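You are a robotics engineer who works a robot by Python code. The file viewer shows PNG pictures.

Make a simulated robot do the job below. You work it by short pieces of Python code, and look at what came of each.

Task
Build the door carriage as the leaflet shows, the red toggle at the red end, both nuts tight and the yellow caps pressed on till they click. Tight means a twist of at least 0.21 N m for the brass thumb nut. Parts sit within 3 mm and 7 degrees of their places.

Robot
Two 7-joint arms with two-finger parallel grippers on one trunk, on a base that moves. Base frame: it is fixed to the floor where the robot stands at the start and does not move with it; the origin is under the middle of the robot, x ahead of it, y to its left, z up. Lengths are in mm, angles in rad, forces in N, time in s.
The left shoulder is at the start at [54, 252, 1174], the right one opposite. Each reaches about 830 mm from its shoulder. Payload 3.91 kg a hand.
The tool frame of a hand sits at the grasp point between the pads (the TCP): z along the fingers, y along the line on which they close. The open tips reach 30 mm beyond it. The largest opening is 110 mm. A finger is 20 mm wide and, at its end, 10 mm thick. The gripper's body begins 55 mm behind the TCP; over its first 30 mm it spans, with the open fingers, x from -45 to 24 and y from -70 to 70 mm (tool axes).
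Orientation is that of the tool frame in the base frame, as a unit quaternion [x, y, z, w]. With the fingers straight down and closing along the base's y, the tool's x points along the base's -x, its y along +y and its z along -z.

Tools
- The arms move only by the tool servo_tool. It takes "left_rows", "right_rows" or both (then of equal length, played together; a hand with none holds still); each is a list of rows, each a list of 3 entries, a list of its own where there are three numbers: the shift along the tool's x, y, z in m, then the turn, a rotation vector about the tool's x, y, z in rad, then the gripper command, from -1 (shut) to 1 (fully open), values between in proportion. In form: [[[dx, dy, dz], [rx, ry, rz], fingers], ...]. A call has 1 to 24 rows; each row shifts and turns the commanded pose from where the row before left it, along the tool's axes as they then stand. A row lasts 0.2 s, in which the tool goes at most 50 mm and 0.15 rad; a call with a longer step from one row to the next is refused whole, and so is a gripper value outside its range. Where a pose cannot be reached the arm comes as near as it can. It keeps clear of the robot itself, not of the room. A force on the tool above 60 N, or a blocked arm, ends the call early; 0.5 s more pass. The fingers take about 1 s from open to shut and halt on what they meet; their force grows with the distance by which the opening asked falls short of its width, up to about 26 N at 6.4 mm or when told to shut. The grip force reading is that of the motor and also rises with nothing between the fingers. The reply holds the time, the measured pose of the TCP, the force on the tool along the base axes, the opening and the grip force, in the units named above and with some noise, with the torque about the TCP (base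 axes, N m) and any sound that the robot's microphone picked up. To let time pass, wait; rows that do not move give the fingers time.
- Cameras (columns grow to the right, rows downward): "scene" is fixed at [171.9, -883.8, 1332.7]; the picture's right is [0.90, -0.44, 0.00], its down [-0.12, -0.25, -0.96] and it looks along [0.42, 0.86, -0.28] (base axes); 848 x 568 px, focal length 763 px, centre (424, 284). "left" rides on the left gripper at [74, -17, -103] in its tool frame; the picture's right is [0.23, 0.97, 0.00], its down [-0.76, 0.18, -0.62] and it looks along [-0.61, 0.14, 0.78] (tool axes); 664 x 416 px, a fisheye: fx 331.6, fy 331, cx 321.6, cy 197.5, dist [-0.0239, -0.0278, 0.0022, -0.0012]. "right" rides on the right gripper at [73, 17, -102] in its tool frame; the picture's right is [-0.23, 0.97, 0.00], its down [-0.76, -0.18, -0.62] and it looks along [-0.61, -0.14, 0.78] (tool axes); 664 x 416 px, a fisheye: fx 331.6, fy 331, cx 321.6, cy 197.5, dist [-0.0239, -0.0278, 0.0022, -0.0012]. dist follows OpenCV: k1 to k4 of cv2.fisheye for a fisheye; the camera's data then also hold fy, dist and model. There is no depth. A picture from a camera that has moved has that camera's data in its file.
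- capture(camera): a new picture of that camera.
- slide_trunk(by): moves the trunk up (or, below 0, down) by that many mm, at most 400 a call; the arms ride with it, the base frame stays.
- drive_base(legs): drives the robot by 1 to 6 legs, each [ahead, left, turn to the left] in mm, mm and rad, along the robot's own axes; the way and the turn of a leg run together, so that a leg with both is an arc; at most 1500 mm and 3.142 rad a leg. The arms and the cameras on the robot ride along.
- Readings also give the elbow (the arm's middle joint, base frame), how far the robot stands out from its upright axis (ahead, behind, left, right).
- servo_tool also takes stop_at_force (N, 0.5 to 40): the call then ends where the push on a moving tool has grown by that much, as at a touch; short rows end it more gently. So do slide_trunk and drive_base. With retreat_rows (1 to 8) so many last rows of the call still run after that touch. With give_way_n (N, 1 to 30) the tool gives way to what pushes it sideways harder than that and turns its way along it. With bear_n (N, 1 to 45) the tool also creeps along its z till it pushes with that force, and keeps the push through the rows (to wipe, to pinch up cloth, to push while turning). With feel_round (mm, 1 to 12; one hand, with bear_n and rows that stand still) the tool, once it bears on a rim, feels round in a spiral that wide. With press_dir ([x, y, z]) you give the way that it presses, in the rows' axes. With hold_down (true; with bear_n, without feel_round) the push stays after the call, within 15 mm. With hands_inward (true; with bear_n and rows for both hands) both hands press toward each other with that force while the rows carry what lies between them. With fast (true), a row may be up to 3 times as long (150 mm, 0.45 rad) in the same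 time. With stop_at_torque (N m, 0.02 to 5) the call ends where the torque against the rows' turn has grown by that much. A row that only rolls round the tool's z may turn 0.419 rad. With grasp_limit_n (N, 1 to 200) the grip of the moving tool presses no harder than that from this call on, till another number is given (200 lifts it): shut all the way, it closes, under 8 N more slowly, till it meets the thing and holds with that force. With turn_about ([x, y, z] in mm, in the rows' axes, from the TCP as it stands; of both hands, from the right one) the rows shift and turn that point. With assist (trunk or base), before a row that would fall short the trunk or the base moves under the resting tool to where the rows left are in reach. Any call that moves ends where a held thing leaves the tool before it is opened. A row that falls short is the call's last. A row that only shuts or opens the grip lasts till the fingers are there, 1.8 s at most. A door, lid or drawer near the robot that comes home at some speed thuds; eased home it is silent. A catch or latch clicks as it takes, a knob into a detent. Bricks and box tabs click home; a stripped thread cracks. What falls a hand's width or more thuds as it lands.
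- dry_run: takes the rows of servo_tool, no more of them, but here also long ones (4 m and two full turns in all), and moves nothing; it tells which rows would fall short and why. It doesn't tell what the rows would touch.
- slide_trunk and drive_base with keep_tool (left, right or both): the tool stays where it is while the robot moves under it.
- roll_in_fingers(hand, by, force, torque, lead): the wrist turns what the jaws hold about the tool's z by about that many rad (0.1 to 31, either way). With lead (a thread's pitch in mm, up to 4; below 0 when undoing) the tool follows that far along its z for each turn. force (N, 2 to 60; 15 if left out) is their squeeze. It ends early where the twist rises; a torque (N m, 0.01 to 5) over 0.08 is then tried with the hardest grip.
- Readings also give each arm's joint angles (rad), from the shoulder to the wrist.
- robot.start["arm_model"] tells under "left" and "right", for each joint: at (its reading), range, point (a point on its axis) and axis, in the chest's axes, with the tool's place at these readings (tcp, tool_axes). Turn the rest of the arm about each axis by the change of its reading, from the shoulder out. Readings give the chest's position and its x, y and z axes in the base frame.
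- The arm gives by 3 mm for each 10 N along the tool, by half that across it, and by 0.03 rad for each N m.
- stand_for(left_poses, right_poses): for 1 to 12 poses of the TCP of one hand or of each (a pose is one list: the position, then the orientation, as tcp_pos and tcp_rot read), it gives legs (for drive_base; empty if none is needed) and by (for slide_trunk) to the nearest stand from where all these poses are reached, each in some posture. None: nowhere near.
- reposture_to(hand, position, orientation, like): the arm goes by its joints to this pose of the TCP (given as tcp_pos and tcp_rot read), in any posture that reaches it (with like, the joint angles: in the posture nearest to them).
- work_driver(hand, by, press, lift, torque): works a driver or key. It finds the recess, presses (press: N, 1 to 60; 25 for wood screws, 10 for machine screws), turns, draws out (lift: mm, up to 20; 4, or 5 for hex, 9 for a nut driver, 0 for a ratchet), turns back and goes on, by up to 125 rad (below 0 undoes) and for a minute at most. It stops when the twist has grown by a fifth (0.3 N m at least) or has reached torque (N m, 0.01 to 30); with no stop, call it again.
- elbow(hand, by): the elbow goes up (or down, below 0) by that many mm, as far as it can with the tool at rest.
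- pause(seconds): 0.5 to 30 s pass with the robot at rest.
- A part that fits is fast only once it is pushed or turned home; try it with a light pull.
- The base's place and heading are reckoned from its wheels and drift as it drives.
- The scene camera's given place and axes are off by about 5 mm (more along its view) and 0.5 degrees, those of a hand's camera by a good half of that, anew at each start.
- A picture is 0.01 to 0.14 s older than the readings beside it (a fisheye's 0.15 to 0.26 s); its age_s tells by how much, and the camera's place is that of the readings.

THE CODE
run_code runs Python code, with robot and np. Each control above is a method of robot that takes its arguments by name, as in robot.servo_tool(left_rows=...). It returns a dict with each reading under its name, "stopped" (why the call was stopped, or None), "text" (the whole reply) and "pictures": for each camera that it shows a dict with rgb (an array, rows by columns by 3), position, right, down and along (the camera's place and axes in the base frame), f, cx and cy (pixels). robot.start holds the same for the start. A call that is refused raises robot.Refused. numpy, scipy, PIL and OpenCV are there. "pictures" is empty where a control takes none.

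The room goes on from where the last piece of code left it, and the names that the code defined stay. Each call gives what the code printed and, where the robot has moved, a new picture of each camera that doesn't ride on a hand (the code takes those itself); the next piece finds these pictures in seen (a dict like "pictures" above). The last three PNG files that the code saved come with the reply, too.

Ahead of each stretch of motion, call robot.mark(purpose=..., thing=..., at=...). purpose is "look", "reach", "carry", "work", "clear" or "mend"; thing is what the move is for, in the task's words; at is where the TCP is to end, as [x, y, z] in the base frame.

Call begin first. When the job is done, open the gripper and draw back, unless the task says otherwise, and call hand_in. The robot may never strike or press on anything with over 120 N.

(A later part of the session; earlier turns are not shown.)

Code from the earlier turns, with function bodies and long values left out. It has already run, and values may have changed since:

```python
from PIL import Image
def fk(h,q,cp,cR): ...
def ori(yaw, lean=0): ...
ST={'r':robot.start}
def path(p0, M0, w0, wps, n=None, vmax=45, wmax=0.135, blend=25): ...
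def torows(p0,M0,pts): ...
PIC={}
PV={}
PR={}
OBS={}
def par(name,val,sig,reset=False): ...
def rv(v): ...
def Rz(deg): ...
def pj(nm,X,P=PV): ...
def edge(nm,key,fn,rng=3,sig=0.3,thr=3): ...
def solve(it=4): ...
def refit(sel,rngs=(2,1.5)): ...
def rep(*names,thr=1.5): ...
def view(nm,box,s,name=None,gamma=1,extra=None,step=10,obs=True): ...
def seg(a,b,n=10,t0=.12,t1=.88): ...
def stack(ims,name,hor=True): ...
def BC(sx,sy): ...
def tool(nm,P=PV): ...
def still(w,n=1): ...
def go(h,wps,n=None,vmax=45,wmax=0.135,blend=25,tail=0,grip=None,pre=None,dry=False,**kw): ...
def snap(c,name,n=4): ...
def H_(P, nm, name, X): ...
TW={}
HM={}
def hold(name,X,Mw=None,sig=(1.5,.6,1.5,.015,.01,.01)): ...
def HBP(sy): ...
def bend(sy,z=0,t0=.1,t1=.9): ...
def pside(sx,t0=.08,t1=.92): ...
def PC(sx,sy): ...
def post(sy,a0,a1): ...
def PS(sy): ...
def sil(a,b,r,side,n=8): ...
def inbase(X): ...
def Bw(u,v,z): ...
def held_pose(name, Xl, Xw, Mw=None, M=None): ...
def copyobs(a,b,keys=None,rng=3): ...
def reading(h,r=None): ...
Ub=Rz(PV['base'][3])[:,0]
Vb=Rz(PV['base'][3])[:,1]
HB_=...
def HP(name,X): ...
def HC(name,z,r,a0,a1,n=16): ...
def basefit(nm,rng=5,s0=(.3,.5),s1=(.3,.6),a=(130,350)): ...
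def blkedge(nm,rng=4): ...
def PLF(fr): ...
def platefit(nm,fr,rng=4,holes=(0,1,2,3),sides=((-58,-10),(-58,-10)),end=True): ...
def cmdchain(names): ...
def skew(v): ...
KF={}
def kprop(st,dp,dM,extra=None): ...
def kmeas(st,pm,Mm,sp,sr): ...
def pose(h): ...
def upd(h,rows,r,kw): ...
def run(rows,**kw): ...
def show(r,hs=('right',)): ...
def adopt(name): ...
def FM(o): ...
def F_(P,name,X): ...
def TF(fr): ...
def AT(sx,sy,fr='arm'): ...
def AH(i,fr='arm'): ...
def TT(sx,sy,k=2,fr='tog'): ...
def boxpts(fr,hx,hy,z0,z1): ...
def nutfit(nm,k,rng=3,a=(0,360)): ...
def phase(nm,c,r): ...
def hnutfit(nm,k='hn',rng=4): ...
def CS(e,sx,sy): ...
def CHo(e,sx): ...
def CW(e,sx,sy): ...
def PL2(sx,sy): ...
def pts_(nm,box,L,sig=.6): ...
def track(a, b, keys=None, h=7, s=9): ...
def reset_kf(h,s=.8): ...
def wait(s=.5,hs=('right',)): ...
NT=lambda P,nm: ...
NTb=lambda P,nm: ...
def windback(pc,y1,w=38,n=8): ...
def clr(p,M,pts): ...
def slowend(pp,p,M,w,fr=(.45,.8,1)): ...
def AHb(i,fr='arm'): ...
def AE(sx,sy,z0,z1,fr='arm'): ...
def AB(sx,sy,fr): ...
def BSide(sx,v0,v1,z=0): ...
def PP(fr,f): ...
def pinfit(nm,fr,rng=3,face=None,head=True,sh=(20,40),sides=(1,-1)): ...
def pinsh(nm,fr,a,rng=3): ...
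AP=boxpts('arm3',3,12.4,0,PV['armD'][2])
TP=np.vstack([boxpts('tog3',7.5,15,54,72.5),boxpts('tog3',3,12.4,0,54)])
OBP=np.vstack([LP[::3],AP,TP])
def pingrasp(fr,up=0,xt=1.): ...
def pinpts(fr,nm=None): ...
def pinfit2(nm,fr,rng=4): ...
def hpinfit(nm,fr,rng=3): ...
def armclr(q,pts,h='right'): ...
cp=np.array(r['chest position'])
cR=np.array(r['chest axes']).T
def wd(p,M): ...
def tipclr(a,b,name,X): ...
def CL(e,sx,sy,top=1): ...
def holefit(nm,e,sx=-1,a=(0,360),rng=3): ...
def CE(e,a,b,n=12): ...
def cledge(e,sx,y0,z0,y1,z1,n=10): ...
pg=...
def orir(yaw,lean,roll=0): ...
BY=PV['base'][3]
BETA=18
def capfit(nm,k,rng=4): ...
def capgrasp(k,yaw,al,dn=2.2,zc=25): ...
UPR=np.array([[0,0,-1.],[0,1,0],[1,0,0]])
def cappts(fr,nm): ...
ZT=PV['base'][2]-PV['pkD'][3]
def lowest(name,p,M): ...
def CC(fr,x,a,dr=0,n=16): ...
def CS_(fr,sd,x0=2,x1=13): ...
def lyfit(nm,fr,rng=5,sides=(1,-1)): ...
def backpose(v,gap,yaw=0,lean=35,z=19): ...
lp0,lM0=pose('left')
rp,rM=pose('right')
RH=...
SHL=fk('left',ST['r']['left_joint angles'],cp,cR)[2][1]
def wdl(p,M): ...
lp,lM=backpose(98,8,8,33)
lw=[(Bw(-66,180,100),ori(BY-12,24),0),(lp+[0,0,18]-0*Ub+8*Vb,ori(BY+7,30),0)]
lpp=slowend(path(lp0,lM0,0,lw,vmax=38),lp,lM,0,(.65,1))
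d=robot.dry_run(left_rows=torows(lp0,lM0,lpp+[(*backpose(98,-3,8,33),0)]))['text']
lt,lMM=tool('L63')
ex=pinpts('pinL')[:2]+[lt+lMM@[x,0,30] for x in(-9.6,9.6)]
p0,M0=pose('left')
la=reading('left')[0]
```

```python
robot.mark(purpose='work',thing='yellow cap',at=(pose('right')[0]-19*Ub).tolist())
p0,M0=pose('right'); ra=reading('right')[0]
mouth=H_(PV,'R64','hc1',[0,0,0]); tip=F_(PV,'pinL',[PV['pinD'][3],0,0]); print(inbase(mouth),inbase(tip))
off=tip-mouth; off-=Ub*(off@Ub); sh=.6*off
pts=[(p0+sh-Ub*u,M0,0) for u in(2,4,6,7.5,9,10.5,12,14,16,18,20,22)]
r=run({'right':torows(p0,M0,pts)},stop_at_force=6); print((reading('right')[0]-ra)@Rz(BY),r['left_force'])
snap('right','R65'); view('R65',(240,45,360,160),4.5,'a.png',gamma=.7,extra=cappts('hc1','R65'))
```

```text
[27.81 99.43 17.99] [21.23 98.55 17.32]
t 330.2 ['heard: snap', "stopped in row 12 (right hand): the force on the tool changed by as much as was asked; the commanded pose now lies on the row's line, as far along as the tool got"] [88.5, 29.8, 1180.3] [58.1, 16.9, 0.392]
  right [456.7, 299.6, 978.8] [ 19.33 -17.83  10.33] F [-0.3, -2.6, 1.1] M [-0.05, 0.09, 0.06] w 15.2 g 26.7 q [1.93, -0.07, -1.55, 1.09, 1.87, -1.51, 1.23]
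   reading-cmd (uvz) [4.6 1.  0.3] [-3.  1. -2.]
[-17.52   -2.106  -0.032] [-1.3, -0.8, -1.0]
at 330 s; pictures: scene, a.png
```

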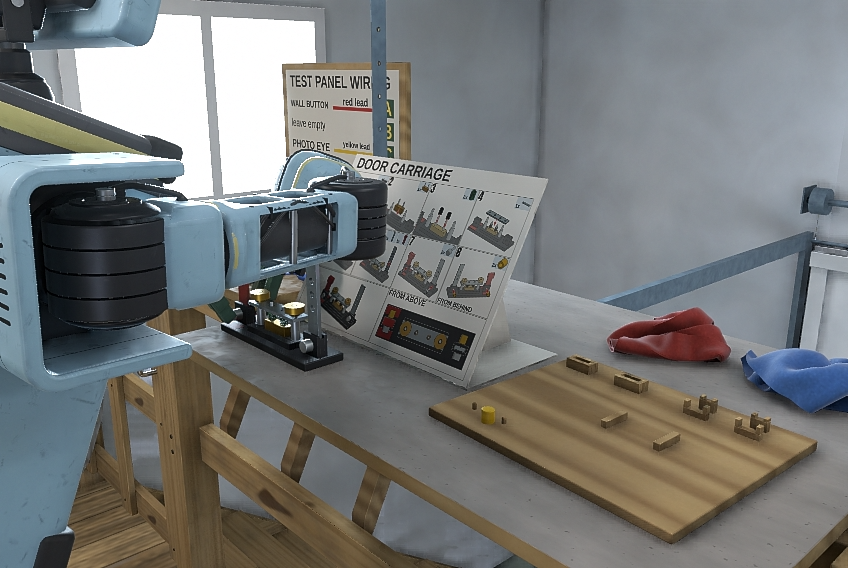

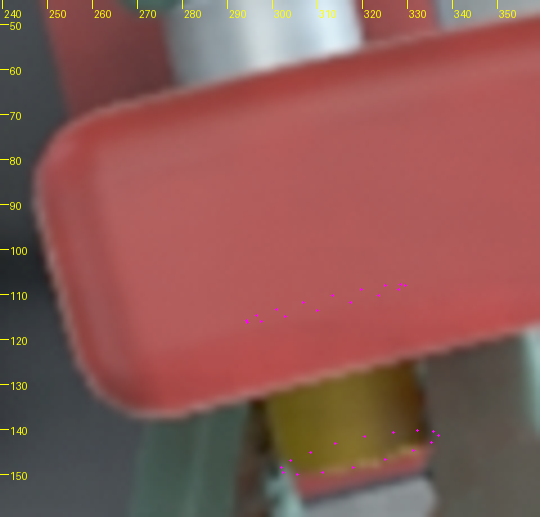

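```python
p0,M0=pose('right'); rb=reading('right')[0]
r=run({'right':torows(p0,M0,[(p0+Ub*u,M0,0) for u in(1,2,3,4,5)])},stop_at_force=3); print((reading('right')[0]-rb)@Rz(BY),r['left_force'])
snap('right','R66'); view('R66',(240,45,360,160),3,'a.png',gamma=.7,extra=cappts('hc1','R66'))
```

```text
t 331.3 ["stopped in row 3 (right hand): the force on the tool changed by as much as was asked; the commanded pose now lies on the row's line, as far along as the tool got"] [88.5, 29.8, 1180.3] [58.1, 17.0, 0.392]
  right [456.8, 299.9, 978.5] [ 19.52 -18.08  10.13] F [-0.7, -2.6, 1.5] M [-0.08, 0.02, 0.07] w 15.2 g 26.2 q [1.92, -0.08, -1.55, 1.08, 1.87, -1.51, 1.23]
   reading-cmd (uvz) [-2.8  0.6 -0.5] [-7.  4.  3.]
[ 0.228 -0.102 -0.753] [-1.9, 0.6, -0.2]
at 331 s; pictures: scene, a.png
```

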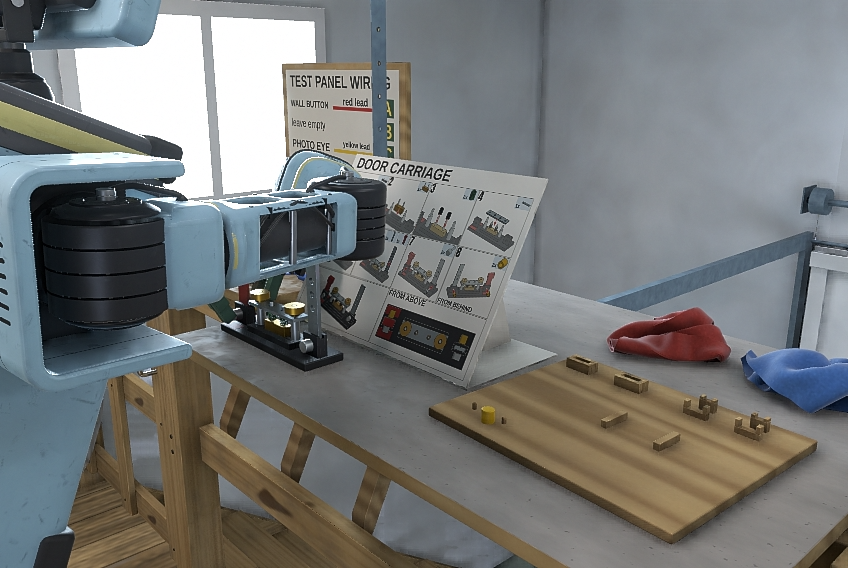

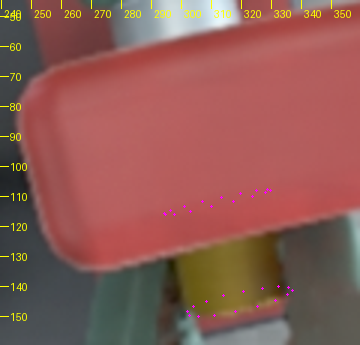

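```python
def handpts(rp,rM): return np.array([rp+rM@[x,y,z] for a,b in HB_.values() for x in np.linspace(a[0],b[0],4) for y in np.linspace(a[1],b[1],5) for z in np.linspace(a[2],b[2],4)])
Mr2=orir(BY,-BETA,13); pe,_=held_pose('hc1',[0,0,0],Bw(8,-98,17.5),M=Mr2); print(clr(*backpose(-98,0,0,36),handpts(pe,Mr2)))
p0,M0=pose('right'); pg_,M=capgrasp('cap1',BY,38,dn=.6,zc=26.5); pa=pg_+[0,0,20]+4*Ub; print([(M.T@(g[0]-pg_)).round(1) for g in pg],wd(pg_,M),wd(pa,M))
wps=[(p0+14*Ub+[0,0,45],M0,24),(Bw(54,20,114),M0,24),(Bw(56,-120,120),ori(BY,-BETA),24),(Bw(45,-260,105),ori(BY,5),24),(Bw(25,-385,78),ori(BY,33),24),(pa+[0,0,7]+3*Ub,M,24)]
pp=slowend(path(p0,M0,24,wps,vmax=44,blend=18),pa,M,24,(.65,1)); print(len(pp),[min(clr(a,b,OBP).values()) for a,b,_ in pp],[wd(a,b) for a,b,_ in pp][-8:])
rr=still(24)+torows(p0,M0,pp)+still(24)
lp0,lM0=pose('left'); lp,lM=backpose(-98,8,0,36,20)
lw=[(lp0-16*Ub+[0,0,5]-10*Vb,lM0,0),(lp-10*Ub+[0,0,5]+14*Vb,lM,0)]
lpp=slowend(path(lp0,lM0,0,lw,vmax=36,blend=8),lp,lM,0,(.65,1)); print([min(clr(a,b,np.vstack([AP,TP])).values()) for a,b,_ in lpp],[inbase(a+b@[-10,0,31.5]).round(0).tolist() for a,b,_ in lpp])
rl=torows(lp0,lM0,lpp)+still(0); rl=still(0,len(rr)-len(rl))+rl
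d=robot.dry_run(right_rows=rr,left_rows=rl)['text']; print(len(rr),d)
```

```text
{'body': 50.7, 'body2': 36.4, 'cam': 139.8, 'wrist': 49.3, 'flange': 52.8}
[array([ -3.7, -16.1,  38. ]), array([-6.2, 33.8, 39.7])] 267 267
18 [34.0, 48.5, 52.3, 50.0, 49.4, 53.2, 55.2, 46.6, 37.8, 60.2, 92.4, 102.2, 112.1, 126.5, 139.8, 143.8, 143.2, 142.9] [372, 340, 312, 290, 273, 269, 268, 267]
[41.8, 53.3, 65.5, 66.3, 59.6, 57.2, 58.1, 51.6, 48.1] [[-25.0, 92.0, 22.0], [-33.0, 64.0, 24.0], [-35.0, 29.0, 25.0], [-36.0, -6.0, 25.0], [-37.0, -40.0, 25.0], [-38.0, -73.0, 25.0], [-39.0, -84.0, 25.0], [-32.0, -93.0, 22.0], [-29.0, -98.0, 20.0]]
20 every row is in reach
at 331 s; pictures: scene
```

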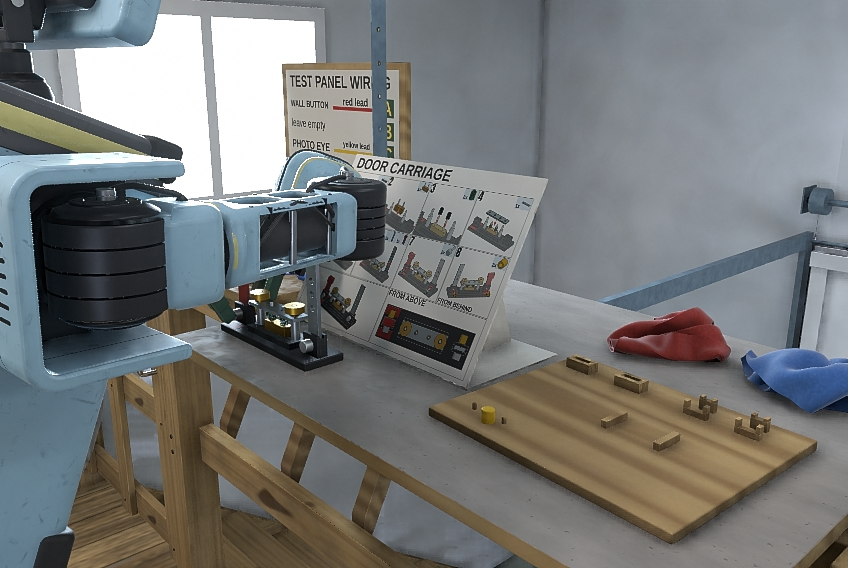

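```python
lp1=lp0-7*Ub+[0,0,1]; lpp=[(lp1,lM0,0)]+slowend(path(lp1,lM0,0,lw,vmax=36,blend=8),lp,lM,0,(.65,1))
rl=torows(lp0,lM0,lpp)+still(0); rl=still(0,len(rr)-len(rl))+rl
assert robot.dry_run(right_rows=rr,left_rows=rl)['text'].startswith('every')
robot.mark(purpose='reach',thing='second yellow cap',at=pg_.tolist())
r=run({'right':rr,'left':rl})
snap('right','R67'); snap('left','L67')
capfit('R67','cap1',6); refit(lambda k:k[0]=='R67',(5,3,2,1.5)); adopt('R67'); rep('cap1','d_R67',thr=2.5)
stack([view('R67',(240,50,420,190),3.5,gamma=.8,extra=[g[0] for g in pg]),view('L67',(220,70,664,280),2.5,gamma=.7,extra=pinpts('pinR')[:1]+[CL(-1,-1,sy,t)(PV,0) for sy in(1,-1) for t in(0,1)]+[BC(-1,-1)(PV,0)])],'a.png')
```

```text
t 335.7 [] [88.6, 30.1, 1180.2] [58.1, 16.9, 0.392]
  right [574.2, -193.7, 991.4] [16.29 38.09 -0.07] F [-0.3, -0.6, 0.2] M [-0.02, -0.03, -0.04] w 24.0 g 0.1 q [1.93, 1.66, -1.66, 2.49, 0.88, -1.13, 1.1]
  left [424.9, 88.2, 972.6] [16.53 35.62  0.11] F [0.3, 0.1, -0.5] M [0.02, -0.02, -0.04] w 0.1 g 21.0 q [1.98, -0.03, -1.72, 2.07, -2.2, 1.7, -1.15]
   reading-cmd (uvz) [-4.1  0.1  0.4] [-0. -2. -2.]
   reading-cmd (uvz) [-2.1 -2.  -0.5] [-0.  7.  4.]
est [ 573.87 -192.99  991.36] [16.33 38.12 -0.11] actual-cmd (uvz) [-2.5   0.64  0.13]
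cap1 [589.74, -189.32, 950.97] +- [0.26, 0.27, 0.38]
d_R67 [-0.037, 0.7005, -0.1784, -0.0004, -0.0006, 0.0003] +- [0.546, 0.304, 0.41, 0.003, 0.003, 0.003]
bad: [(('R62', 'm788_541'), 2.9), ((None, 'chR64'), 5.0), (('R64', 'm755_286'), 3.1), (('R64', 'm331_379'), 3.5), (('R64', 'm352_399'), 2.5), (('R64', 'm78_531'), 2.7)]
at 336 s; pictures: scene, a.png
```

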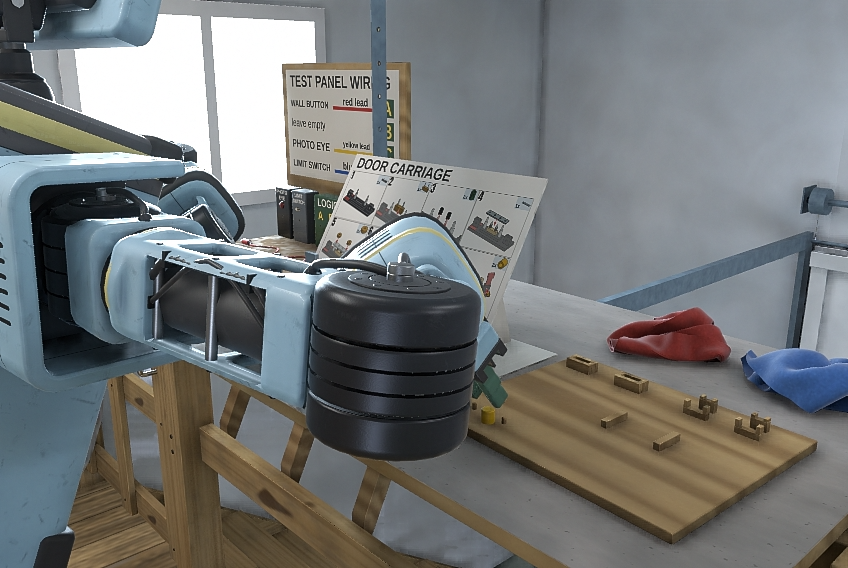

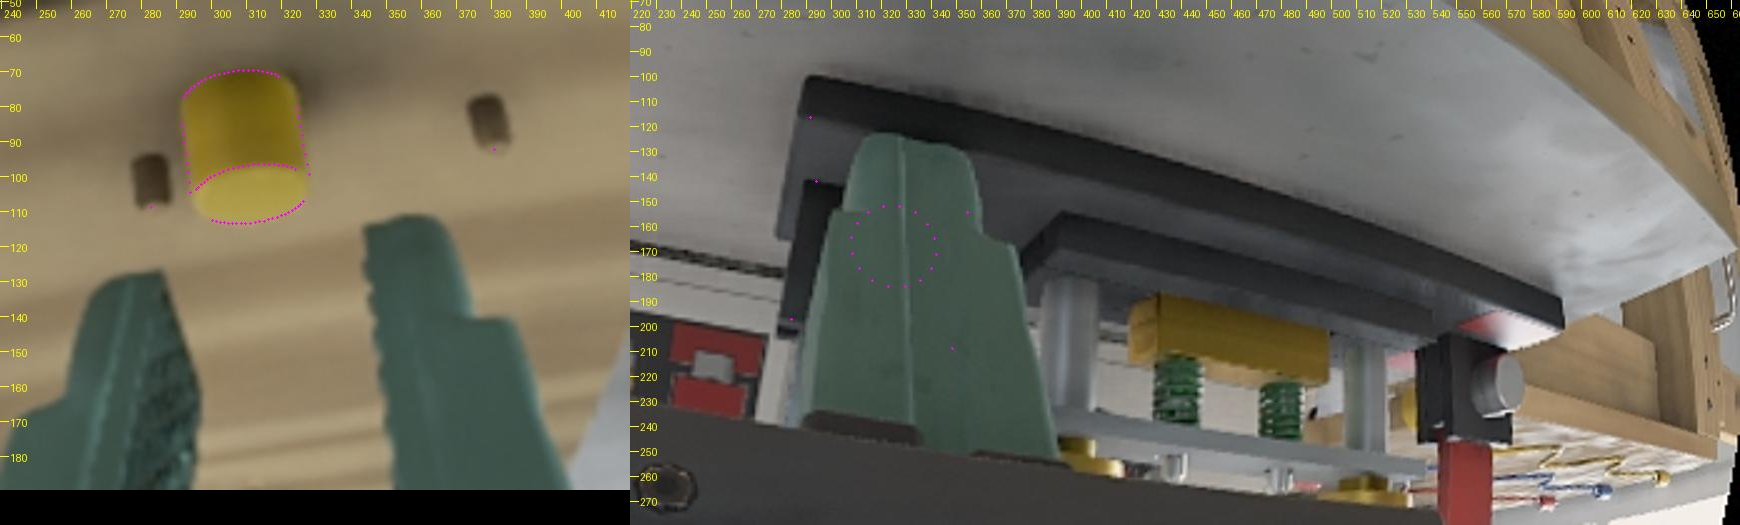

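```python
for k in [k for k in OBS if k[0]=='R64' or k==(None,'chR64') or k==('R62','m788_541')]: del OBS[k]
KF['right'][0]=tool('R67')[0]+.4*Ub-.3*Vb; KF['right'][2]=np.diag([1.]*3+[.002**2]*3)
pg_,M=capgrasp('cap1',BY,38,dn=.6,zc=26.5)
r=go('right',[(pg_,M,23)],n=4,stop_at_force=4); assert r['stopped'] is None
r=run({'right':still(0,2)}); assert 13.5<r['right_width']<17
hold('hcB',PV['cap1']-[0,0,PV['capD'][1]],Mw=Rz(BY)@UPR,sig=(1.5,.4,1.5,.02,.02,.02)); PV['hcB'][1]=PR['hcB'][0][1]=0
snap('right','R68'); edge('R68','c0',CC('hcB',0,(50,140)),5,.5,1.5); edge('R68','c1',CC('hcB',1,(50,140)),5,.5); edge('R68','c2',CC('hcB',1,(220,310),-.3),5,.5); refit(lambda k:k[0]=='R68',(4,2)); rep('hcB',thr=2.5)
Ml=ori(BY,-24); pl_=Bw(22,-255,30); lo=lowest('hcB',pl_,Ml); pl_[2]+=ZT-min(lo); print(lowest('hcB',pl_,Ml)-ZT)
p0,M0=pose('right'); p1=p0+[0,0,14]
wps=[(Bw(24,-385,76),ori(BY,20),0),(pl_+[0,0,34]-25*Vb,ori(BY,-22),0),(pl_+[0,0,14],Ml,0)]
pp=[(p0+[0,0,5],M0,0),(p1,M0,0)]+slowend(path(p1,M0,0,wps,blend=15),pl_+[0,0,6],Ml,0,(.65,1)); print([min(clr(a,b,OBP).values()) for a,b,_ in pp],[round(min(lowest('hcB',a,b))-ZT) for a,b,_ in pp])
rows=torows(p0,M0,pp); print(robot.dry_run(right_rows=rows)['text'])
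view('R68',(270,90,380,190),4,'a.png',gamma=.8)
```

```text
t 337.1 [] [88.7, 30.2, 1180.1] [58.1, 17.0, 0.392]
  right [574.9, -194.1, 970.7] [16.29 38.08 -0.04] F [0.5, -0.6, -0.3] M [0.03, 0.0, -0.02] w 24.0 g 0.0 q [1.88, 1.65, -1.7, 2.48, 0.8, -1.08, 1.14]
   reading-cmd (uvz) [ 0.4 -0.5 -0.6] [-0. -2. -1.]
t 337.8 [] [88.7, 30.2, 1180.1] [58.1, 17.0, 0.392]
  right [574.9, -194.1, 970.6] [16.31 38.02 -0.1 ] F [0.2, 0.4, 0.2] M [0.02, 0.02, 0.06] w 14.9 g 26.2 q [1.88, 1.65, -1.7, 2.48, 0.8, -1.08, 1.14]
   reading-cmd (uvz) [ 0.2 -0.2 -0.3] [-1. -0. -1.]
hcB [9.11, 0.21, 33.97, 0.01, 0.02, -0.01] +- [0.45, 0.29, 0.83, 0.02, 0.01, 0.02]
bad: []
[0.    1.288]
[138.5, 143.0, 140.6, 133.5, 125.4, 110.9, 96.6, 84.6, 74.9, 65.5, 56.6, 40.2, 34.3, 31.7, 30.3] [19, 28, 30, 38, 46, 46, 43, 40, 37, 35, 34, 22, 14, 9, 6]
every row is in reach
at 338 s; pictures: scene, a.png
```

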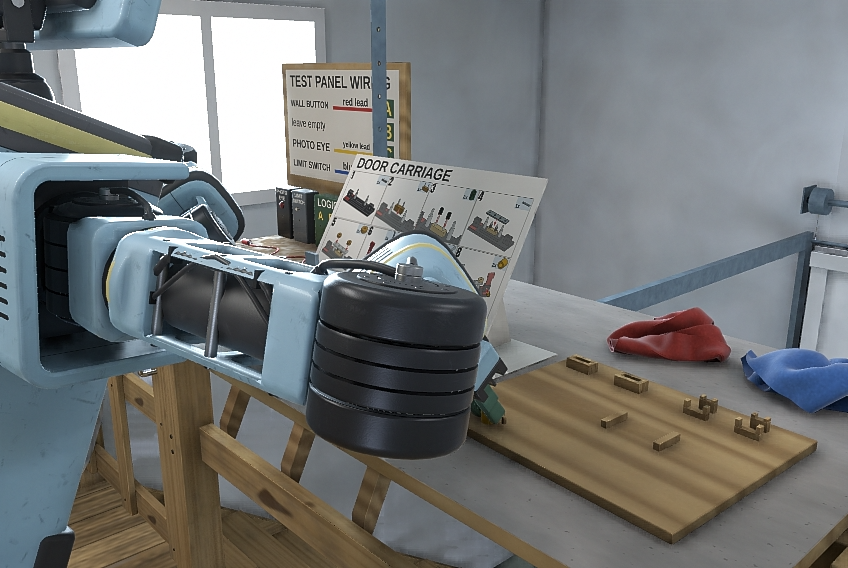

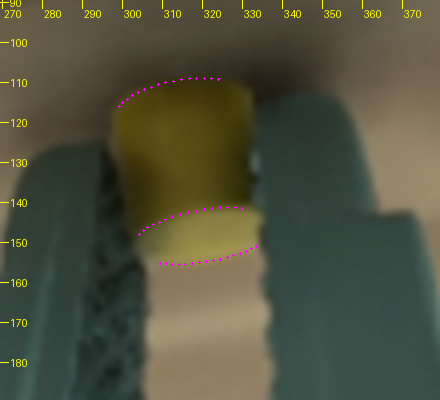

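```python
robot.mark(purpose='carry',thing='second yellow cap',at=pl_.tolist())
r=run({'right':rows})
p0,M0=pose('right'); r=run({'right':torows(p0,M0,[(pl_+[0,0,z],Ml,0) for z in(3.5,1.5,0,-1.5,-3,-4.5)])},stop_at_force=2.5); print((reading('right')[0]-pl_)@Rz(BY)); assert r['stopped'] and r['right_width']>13
p0,M0=pose('right'); o=PV['hcB']; rim=p0+M0@(o[:3]+rv(o[3:])@HM['hcB']@[0,0,-7.9])
Mn=ori(BY,-BETA); pn=rim+2.6*Ub-Mn@[10,0,31.5]; pn[2]=rim[2]+33.3+.9; pn+=Vb*((p0-pn)@Vb)
robot.mark(purpose='reach',thing='second yellow cap',at=pn.tolist())
r=go('right',[(pn,Mn,20)],n=3,pre=20,tail=1)
snap('right','R69'); snap('scene','S69',3); TW['S69']='R69'
par('capB',[rim[0],rim[1],ZT+7.9,BY],[5,5,.5,10],True); lyfit('R69','capB',6); refit(lambda k:k[0]=='R69',(5,3,2)); adopt('R69')
t,M=tool('R69'); cr=(t+M@[10,0,31.5]-PV['capB'][:3])@Rz(BY); print(cr,PV['capB'])
u=pj('S69',PV['capB'][:3]).astype(int)
stack([view('R69',(270,90,380,190),4,gamma=.8),view('S69',(u[0]-20,u[1]-35,u[0]+30,u[1]+15),8)],'a.png')
```

```text
t 341.1 [] [87.8, 30.8, 1180.1] [58.1, 17.0, 0.392]
  right [545.7, -37.8, 964.7] [ 16.36 -24.07   0.05] F [-0.7, -0.7, -0.4] M [0.0, -0.01, -0.03] w 14.9 g 26.4 q [1.95, 0.82, -1.63, 1.76, 1.9, -1.7, 1.06]
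   reading-cmd (uvz) [0.  1.2 0.8] [ 0.  1. -0.]
t 342.2 ["stopped in row 3 (right hand): the force on the tool changed by as much as was asked; the commanded pose now lies on the row's line, as far along as the tool got"] [87.7, 30.8, 1180.1] [58.1, 17.0, 0.392]
  right [544.2, -37.1, 961.1] [ 16.31 -23.9    0.02] F [-0.3, -0.3, 0.3] M [-0.02, -0.03, 0.01] w 14.9 g 26.1 q [1.94, 0.82, -1.63, 1.76, 1.89, -1.7, 1.06]
   reading-cmd (uvz) [-0.3  1.5  3.4] [ 1. -2. -1.]
[-0.34   1.503  3.423]
t 344.1 [] [87.8, 30.8, 1180.1] [58.1, 17.0, 0.392]
  right [547.8, -37.3, 960.9] [ 16.37 -17.93   0.17] F [-0.4, 0.0, 0.1] M [0.0, -0.01, 0.04] w 19.9 g 0.0 q [1.95, 0.85, -1.62, 1.83, 1.81, -1.65, 1.09]
   reading-cmd (uvz) [ 0.5 -0.1  0.6] [ 3. -0. -1.]
est [547.47 -36.63 962.09] [ 16.37 -17.94   0.16] actual-cmd (uvz) [ 0.13 -0.04  0.04]
[ 2.637 -1.657  2.975] [526.009 -41.111 932.227  14.354]
at 344 s; pictures: scene, a.png
```

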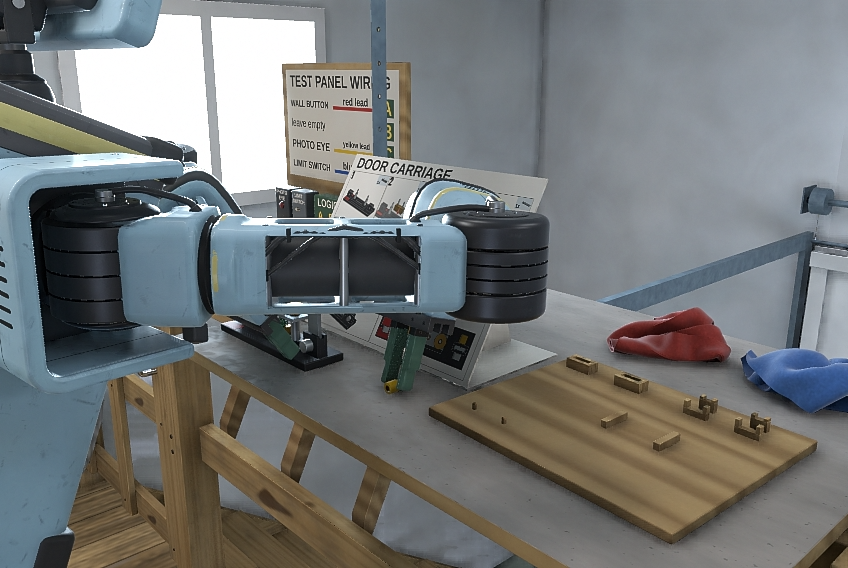

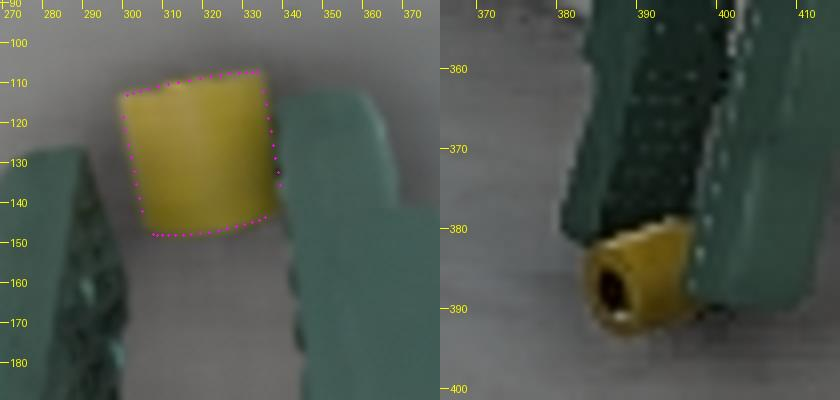

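```python
print(pose('right')); print(reading('right')); print(PV['capB'], PV['hc1'], PV['pinR'], PV['clD'])
```

```text
(array([547.328, -36.624, 962.05 ]), array([[-0.913, -0.281, -0.296],
       [-0.268,  0.96 , -0.086],
       [ 0.309,  0.001, -0.951]]))
(array([547.468, -36.594, 962.408]), array([[-0.913, -0.281, -0.296],
       [-0.268,  0.96 , -0.084],
       [ 0.308,  0.003, -0.951]]))
[526.009 -41.111 932.227  14.354] [13.01  -0.337 32.502  0.001 -0.019 -0.003] [459.036 100.573 952.49   16.347] [ 8.677 97.942 17.23  33.241]
at 344 s; pictures: none, as the robot has not moved
```

```python
p0,M0=pose('right')
p=p0+0.6*Ub+1.0*Vb+[0,0,-2.6]
robot.mark(purpose='reach',thing='second yellow cap',at=p.tolist())
r=go('right',[(p,M0,20)],n=1,grip=0,tail=1)
print(r['right_width'])
snap('right','R70'); snap('scene','S70')
HM['hc2']=reading('right')[1].T@Rz(BY); par('hc2',PV['hc1'].copy(),[1.5,.4,1,.01,.01,.01],True)
print([k for k in OBS if k[0] and k[0][0]=='R' and int(k[0][1:3] if k[0][1:3].isdigit() else 0)>=58])
Image.fromarray(PIC['R70']['rgb'].astype(np.uint8)).resize((1328,832)).save('a.png')
```

```text
t 345.2 [] [87.7, 30.9, 1180.1] [58.1, 17.0, 0.392]
  right [549.3, -36.5, 957.4] [ 16.28 -18.05   0.13] F [0.4, -0.2, 1.0] M [-0.03, 0.03, -0.03] w 14.7 g 26.2 q [1.94, 0.85, -1.62, 1.82, 1.81, -1.65, 1.09]
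   reading-cmd (uvz) [-0.4 -0.7 -0.6] [ 1.  1. -2.]
14.7
[('R58', 'c0'), ('R58', 'c1'), ('R58', 'c2'), ('R60', 'cs1'), ('R60', 'cs-1'), ('R60', 'c0'), ('R60', 'c1'), ('R61', 'cs-1'), ('R61', 'c0'), ('R61', 'c1'), ('R62', 'm755_286'), ('R62', 'm331_379'), ('R62', 'm352_399'), ('R62', 'm78_531'), ('R62', 'pinLs1'), ('R62', 'pinLs-1'), ('R62', 'tip'), ('R62', 'sb'), ('R62', 'cs-1'), ('R62', 'c0'), ('R62', 'c1'), ('R67', 'cap1s1'), ('R67', 'cap1s-1'), ('R67', 'cap1b'), ('R67', 'cap1t'), ('R67', 'cap1t2'), ('R68', 'c0'), ('R68', 'c1'), ('R68', 'c2'), ('R69', 'cs1'), ('R69', 'cs-1'), ('R69', 'c0'), ('R69', 'c1')]
at 345 s; pictures: scene, a.png
```

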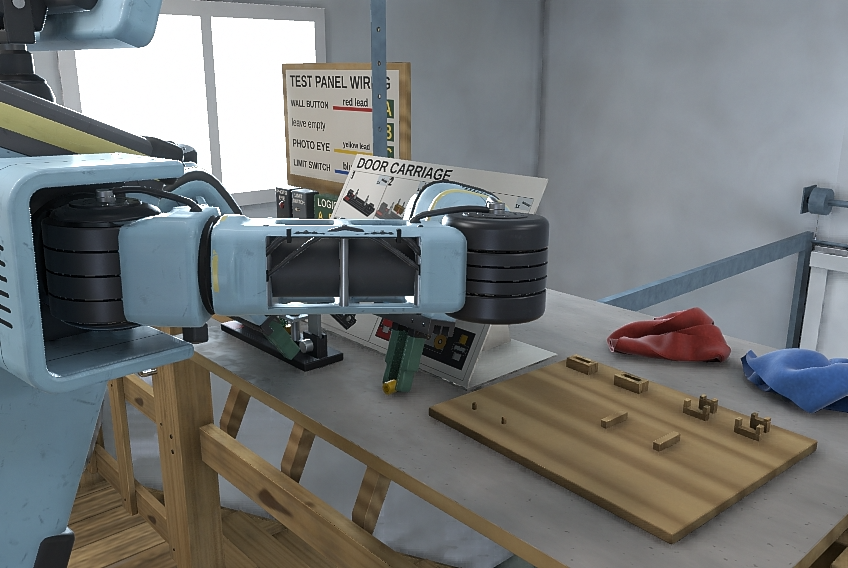

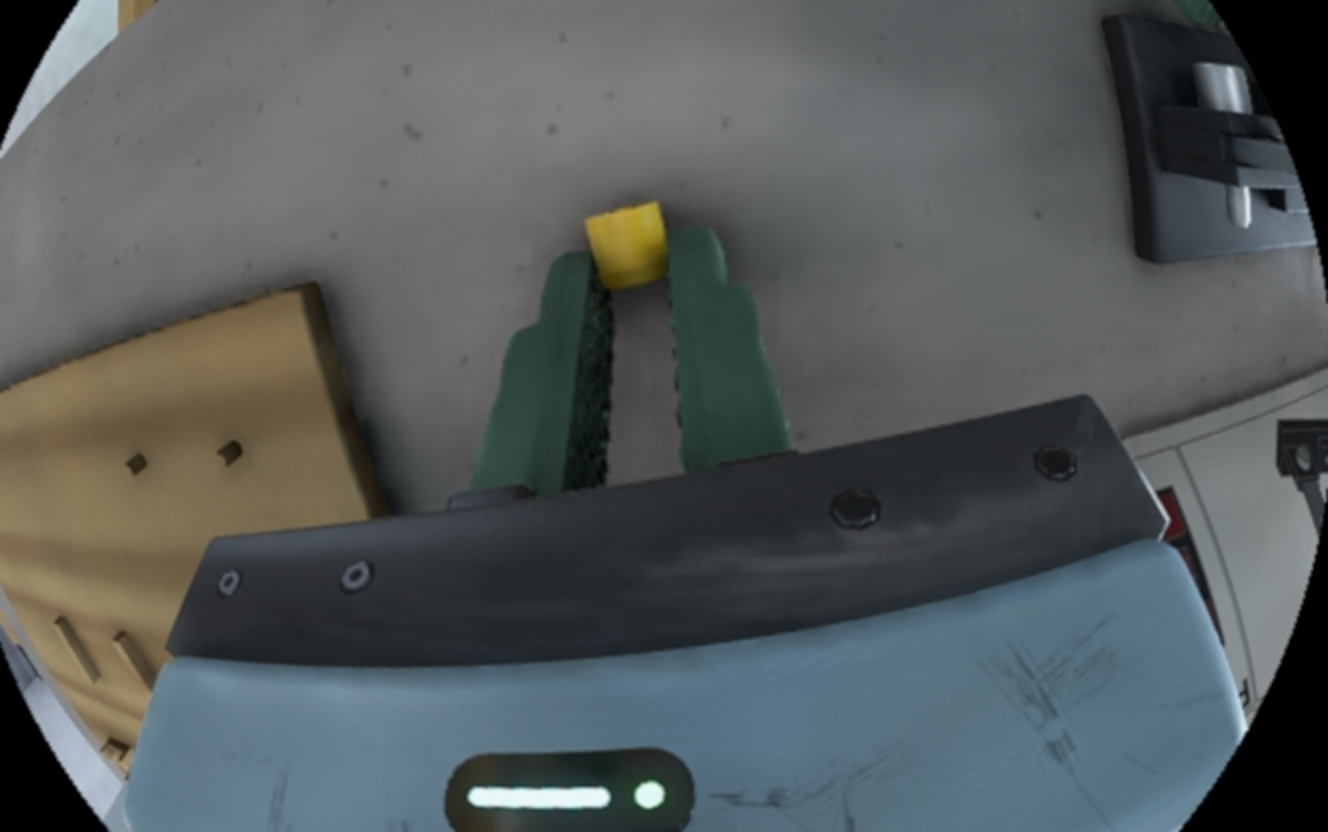

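```python
lyfit('R70','hc2',5,(-1,))
refit(lambda k:k[0]=='R70')
print(PV['hc2'],PV['hc1'],PV['capD'])
t,M=tool('R70'); print(t,t+M@PV['hc2'][:3], PV['capB'])
t,M=tool('R61'); print(t,t+M@PV['hc1'][:3])
a=view('R70',(275,85,365,165),10,extra=cappts('hc2','R70')); b=view('R61',(275,85,365,165),10,extra=cappts('hc1','R61'))
stack([a,b],'a.png')
rep('R70') if True else None
```

```text
[15.926 -0.381 32.684  0.002 -0.015 -0.005] [12.988 -0.338 32.5    0.001 -0.019 -0.003] [ 7.943 15.23 ]
[547.562 -36.056 959.076] [523.405 -43.438 932.923] [525.927 -41.308 932.2    14.342]
[554.682 -36.053 958.484] [533.292 -42.586 931.561]
Traceback (most recent call last):
  File "code114", line 8, in <module>
    rep('R70') if True else None
    ~~~^^^^^^^
  File "code13", line 76, in rep
    for a in names: print(a,PV[a].round(4 if a.startswith(('m_','d_','sc')) else 2).tolist(),'+-',COV[a].round(3 if a.startswith(('m_','d_','sc')) else 2).tolist())
                            ~~^^^
KeyError: 'R70'
at 345 s; pictures: a.png
```

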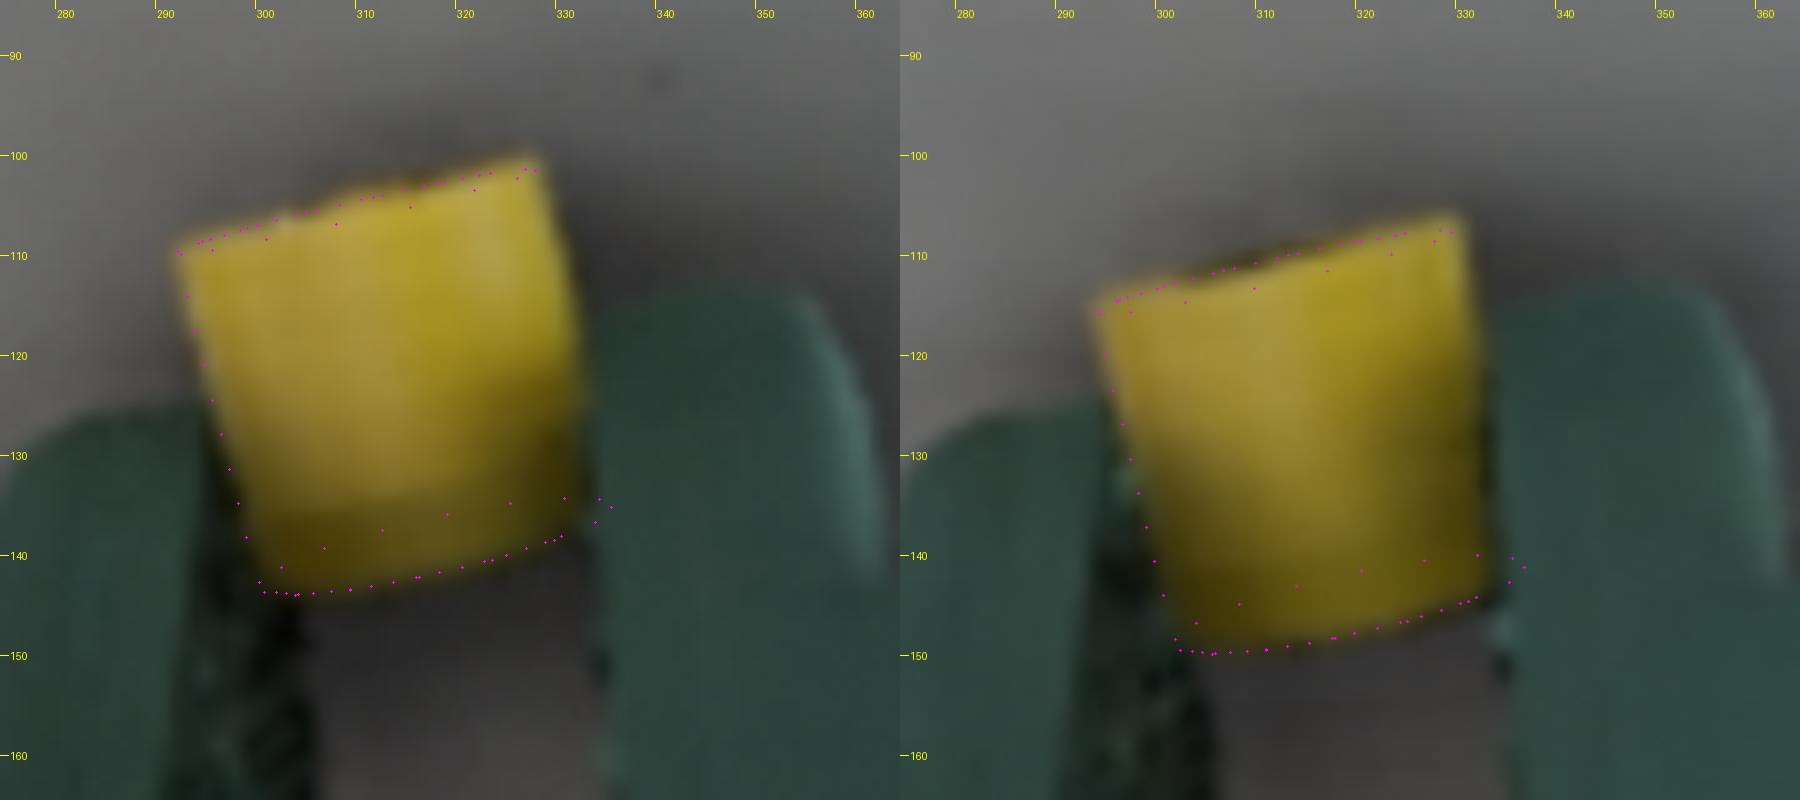

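```python
snap('left','L70'); TW['L70']='R70'; TW['S70']='R70'
print([k for k in PIC if k[0] in 'SL' and k[1:3].isdigit() and int(k[1:3])>=60])
a=view('S70',(370,345,425,405),14,gamma=.7)
ims=[a]
if 'S61' in PIC: ims.append(view('S61',(375,345,430,405),14,gamma=.7,obs=False))
stack(ims,'a.png')
Image.fromarray(PIC['L70']['rgb'].astype(np.uint8)).resize((1328,832)).save('b.png')
ws=[]
for i in range(10):
    c=robot.capture(camera='right'); ws.append((c.get('right_width'),c.get('right_tcp_pos')))
print(ws)
```

```text
['S60', 'S61', 'L62', 'L63', 'S63', 'S64', 'L67', 'S69', 'S70', 'L70']
[(None, None), (None, None), (None, None), (None, None), (None, None), (None, None), (None, None), (None, None), (None, None), (None, None)]
at 345 s; pictures: a.png, b.png
```

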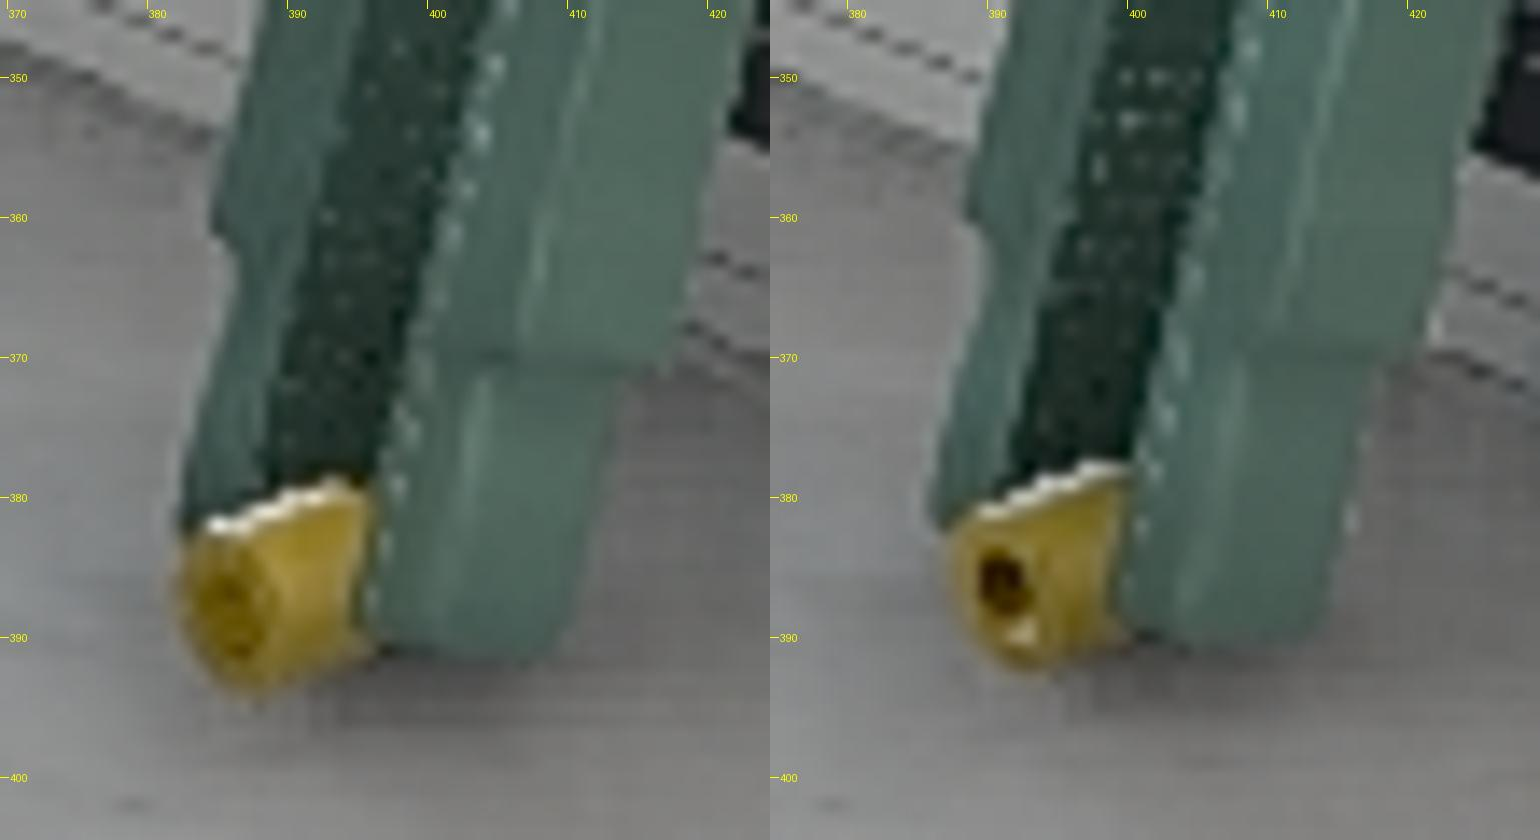

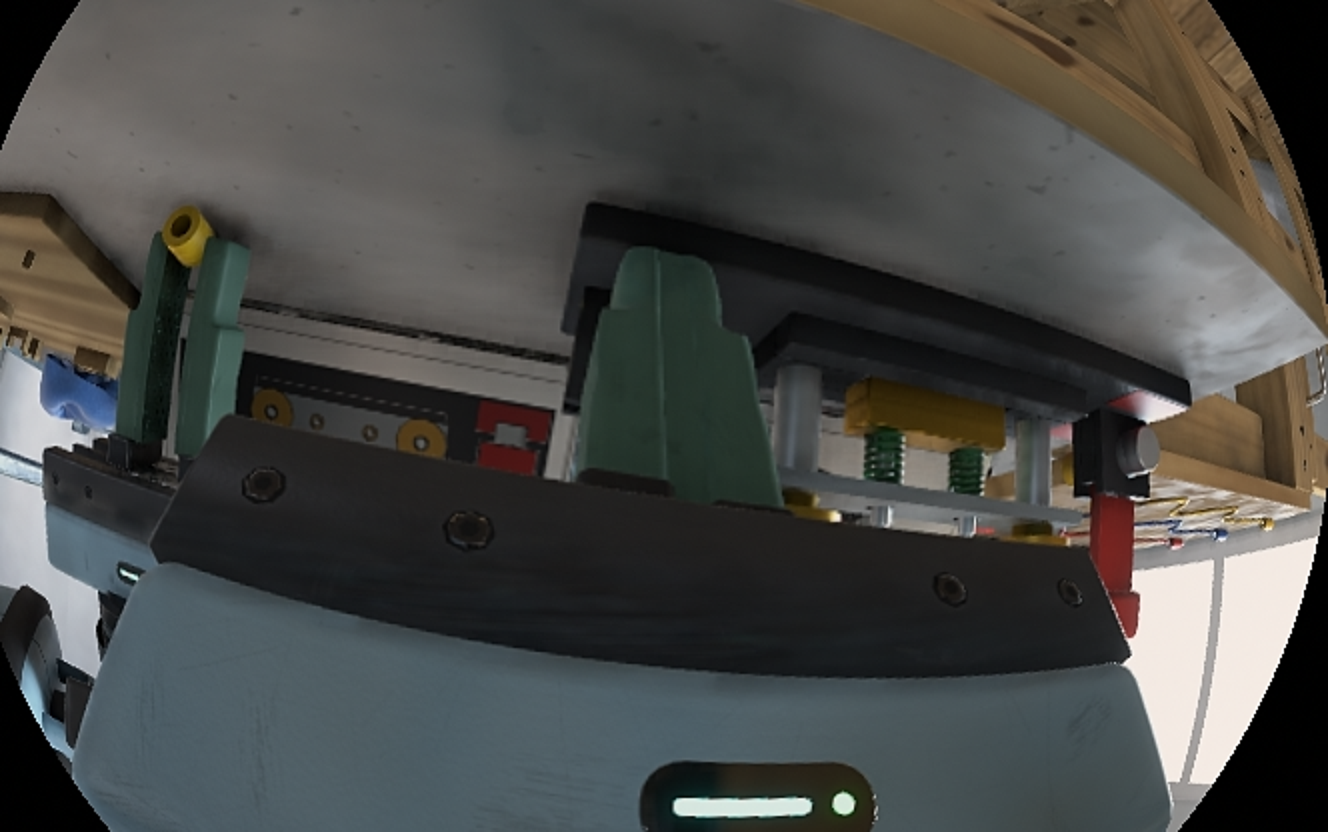

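```python
from scipy.optimize import minimize
from scipy.ndimage import map_coordinates
def shift(A,B,box,init):
    x0,y0,x1,y1=box; yy,xx=np.mgrid[y0:y1,x0:x1].astype(float)
    a=A[y0:y1,x0:x1].astype(float)
    def f(d):
        b=np.stack([map_coordinates(B[...,c].astype(float),[yy+d[1],xx+d[0]],order=1) for c in range(B.shape[2])],-1)
        return ((a-b)**2).mean()
    return minimize(f,init,method='Nelder-Mead').x
A=PIC['S61']['rgb'].astype(float);B=PIC['S70']['rgb'].astype(float)
yl=lambda I:np.clip((I[...,0]+I[...,1])/2-I[...,2]-10,0,45)[...,None]
print('finger',shift(A,B,(386,340,426,376),[-3,.5]))
print('cap',shift(yl(A),yl(B),(382,374,395,398),[-5,1]))
a=view('L70',(60,90,135,175),11,gamma=.7,extra=cappts('hc2','L70')); a.save('a.png')
```

```text
finger [-3.783  0.537]
cap [-5.292  1.525]
at 345 s; pictures: a.png
```

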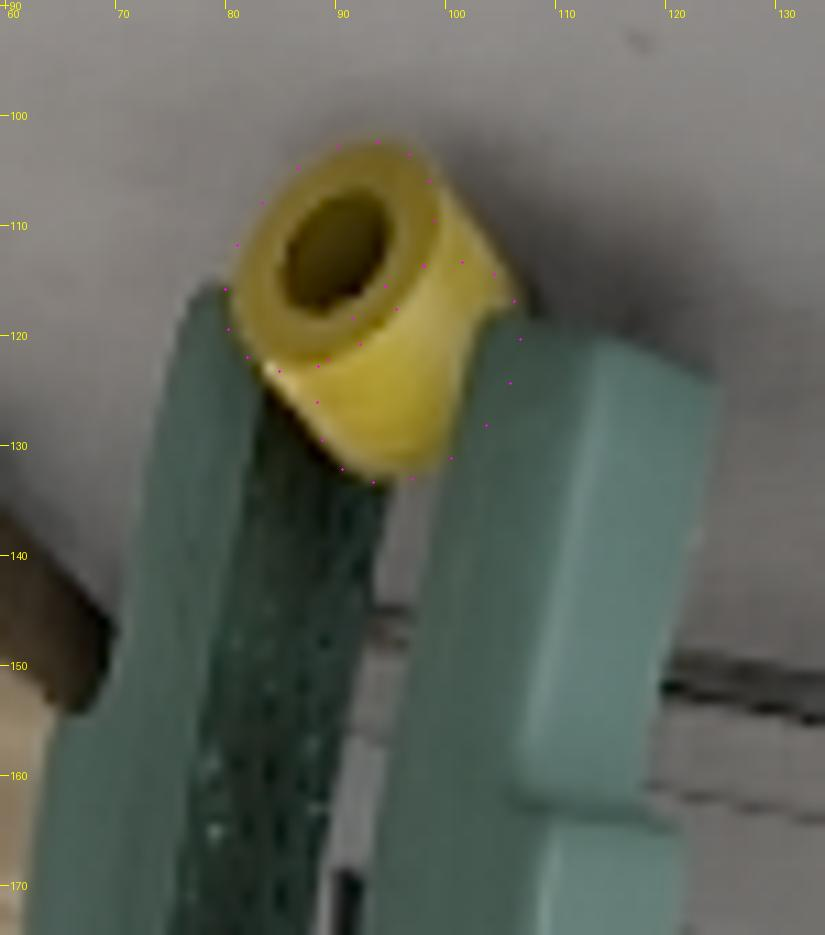

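```python
zax=ori(BY,-18)[2]   # world z in tool axes
OBS[(None,'hc2z')]=dict(fn=lambda P:np.array([zax@(P['hc2'][:3]-P['hc1'][:3])+0.6]),sig=.35)
edge('L70','c0',CC('hc2',0,(0,359),0,24),1.5,.5)
solve(4)
print(PV['hc2'],PV['hc1'],zax@PV['hc2'][:3],zax@PV['hc1'][:3])
print('pinR',inbase(PV['pinR'][:3]),'pinL',inbase(PV['pinL'][:3]),PV['base'],PV['pinD'])
for nm in ('R62','R63','R64'):
    if nm in PIC:
        t,M=tool(nm); print(nm,inbase(t+M@PV['hc1'][:3]),inbase(PIC[nm]['tcp']+PIC[nm]['M']@PV['hc1'][:3]))
Mr2=orir(BY,-BETA,13)
p0,M0=pose('right'); print(inbase(p0))
for roll in (8,10,13,16):
  Mx=orir(BY,-BETA,roll)
  for u in (27,18,9):
    pt,_=held_pose('hc2',[0,0,0],Bw(u,-PV['clD'][1],17.5),M=Mx)
    print(roll,u,inbase(pt),clr(pt,Mx,OBP))
print(HB_)
```

```text
[15.566 -0.511 33.419  0.002 -0.012 -0.004] [13.117 -0.286 32.233  0.001 -0.021 -0.003] -26.972916407313683 -26.602344131551064
pinR [-20.65 -97.92  17.73] pinL [-20.21  98.14  17.27] [451.282 200.35  934.764  16.352] [ 8.707 12.221  3.996 41.283]
R62 [28.8  99.48 18.02] [27.33 98.95 15.56]
R64 [ 27.85 100.85  17.6 ] [ 27.85 100.85  17.6 ]
[  26.   -253.52   24.6 ]
8 27 [ 52.13 -93.69  44.14] {'body': 40.6, 'body2': 23.4, 'cam': 7.9, 'wrist': 22.9, 'flange': 44.3}
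8 18 [ 43.13 -93.69  44.14] {'body': 34.4, 'body2': 31.4, 'cam': 6.6, 'wrist': 30.7, 'flange': 37.8}
8 9 [ 34.13 -93.69  44.14] {'body': 25.4, 'body2': 38.9, 'cam': 6.3, 'wrist': 38.4, 'flange': 28.8}
10 27 [ 52.13 -92.76  43.97] {'body': 39.2, 'body2': 22.9, 'cam': 12.0, 'wrist': 21.6, 'flange': 44.0}
10 18 [ 43.13 -92.76  43.97] {'body': 34.4, 'body2': 30.8, 'cam': 11.2, 'wrist': 29.3, 'flange': 38.2}
10 9 [ 34.13 -92.76  43.97] {'body': 25.4, 'body2': 38.4, 'cam': 10.7, 'wrist': 37.1, 'flange': 29.3}
13 27 [ 52.13 -91.38  43.67] {'body': 37.1, 'body2': 22.1, 'cam': 18.7, 'wrist': 19.3, 'flange': 43.4}
13 18 [ 43.13 -91.38  43.67] {'body': 34.4, 'body2': 29.9, 'cam': 18.1, 'wrist': 27.0, 'flange': 39.4}
13 9 [ 34.13 -91.38  43.67] {'body': 25.4, 'body2': 37.6, 'cam': 17.4, 'wrist': 34.8, 'flange': 30.7}
16 27 [ 52.13 -90.02  43.29] {'body': 34.8, 'body2': 21.1, 'cam': 25.6, 'wrist': 17.1, 'flange': 42.6}
16 18 [ 43.13 -90.02  43.29] {'body': 34.4, 'body2': 29.0, 'cam': 24.8, 'wrist': 24.5, 'flange': 41.1}
16 9 [ 34.13 -90.02  43.29] {'body': 25.4, 'body2': 36.6, 'cam': 24.1, 'wrist': 32.5, 'flange': 32.6}
{'body': ([-24, -70, -93], [24, 70, -55]), 'body2': ([-45, -20, -93], [-24, 20, -55]), 'cam': ([62, 0, -128], [98, 34, -90]), 'wrist': ([-60, -60, -250], [60, 60, -135]), 'flange': ([-24, -24, -135], [24, 24, -93])}
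at 345 s; pictures: none, as the robot has not moved
```

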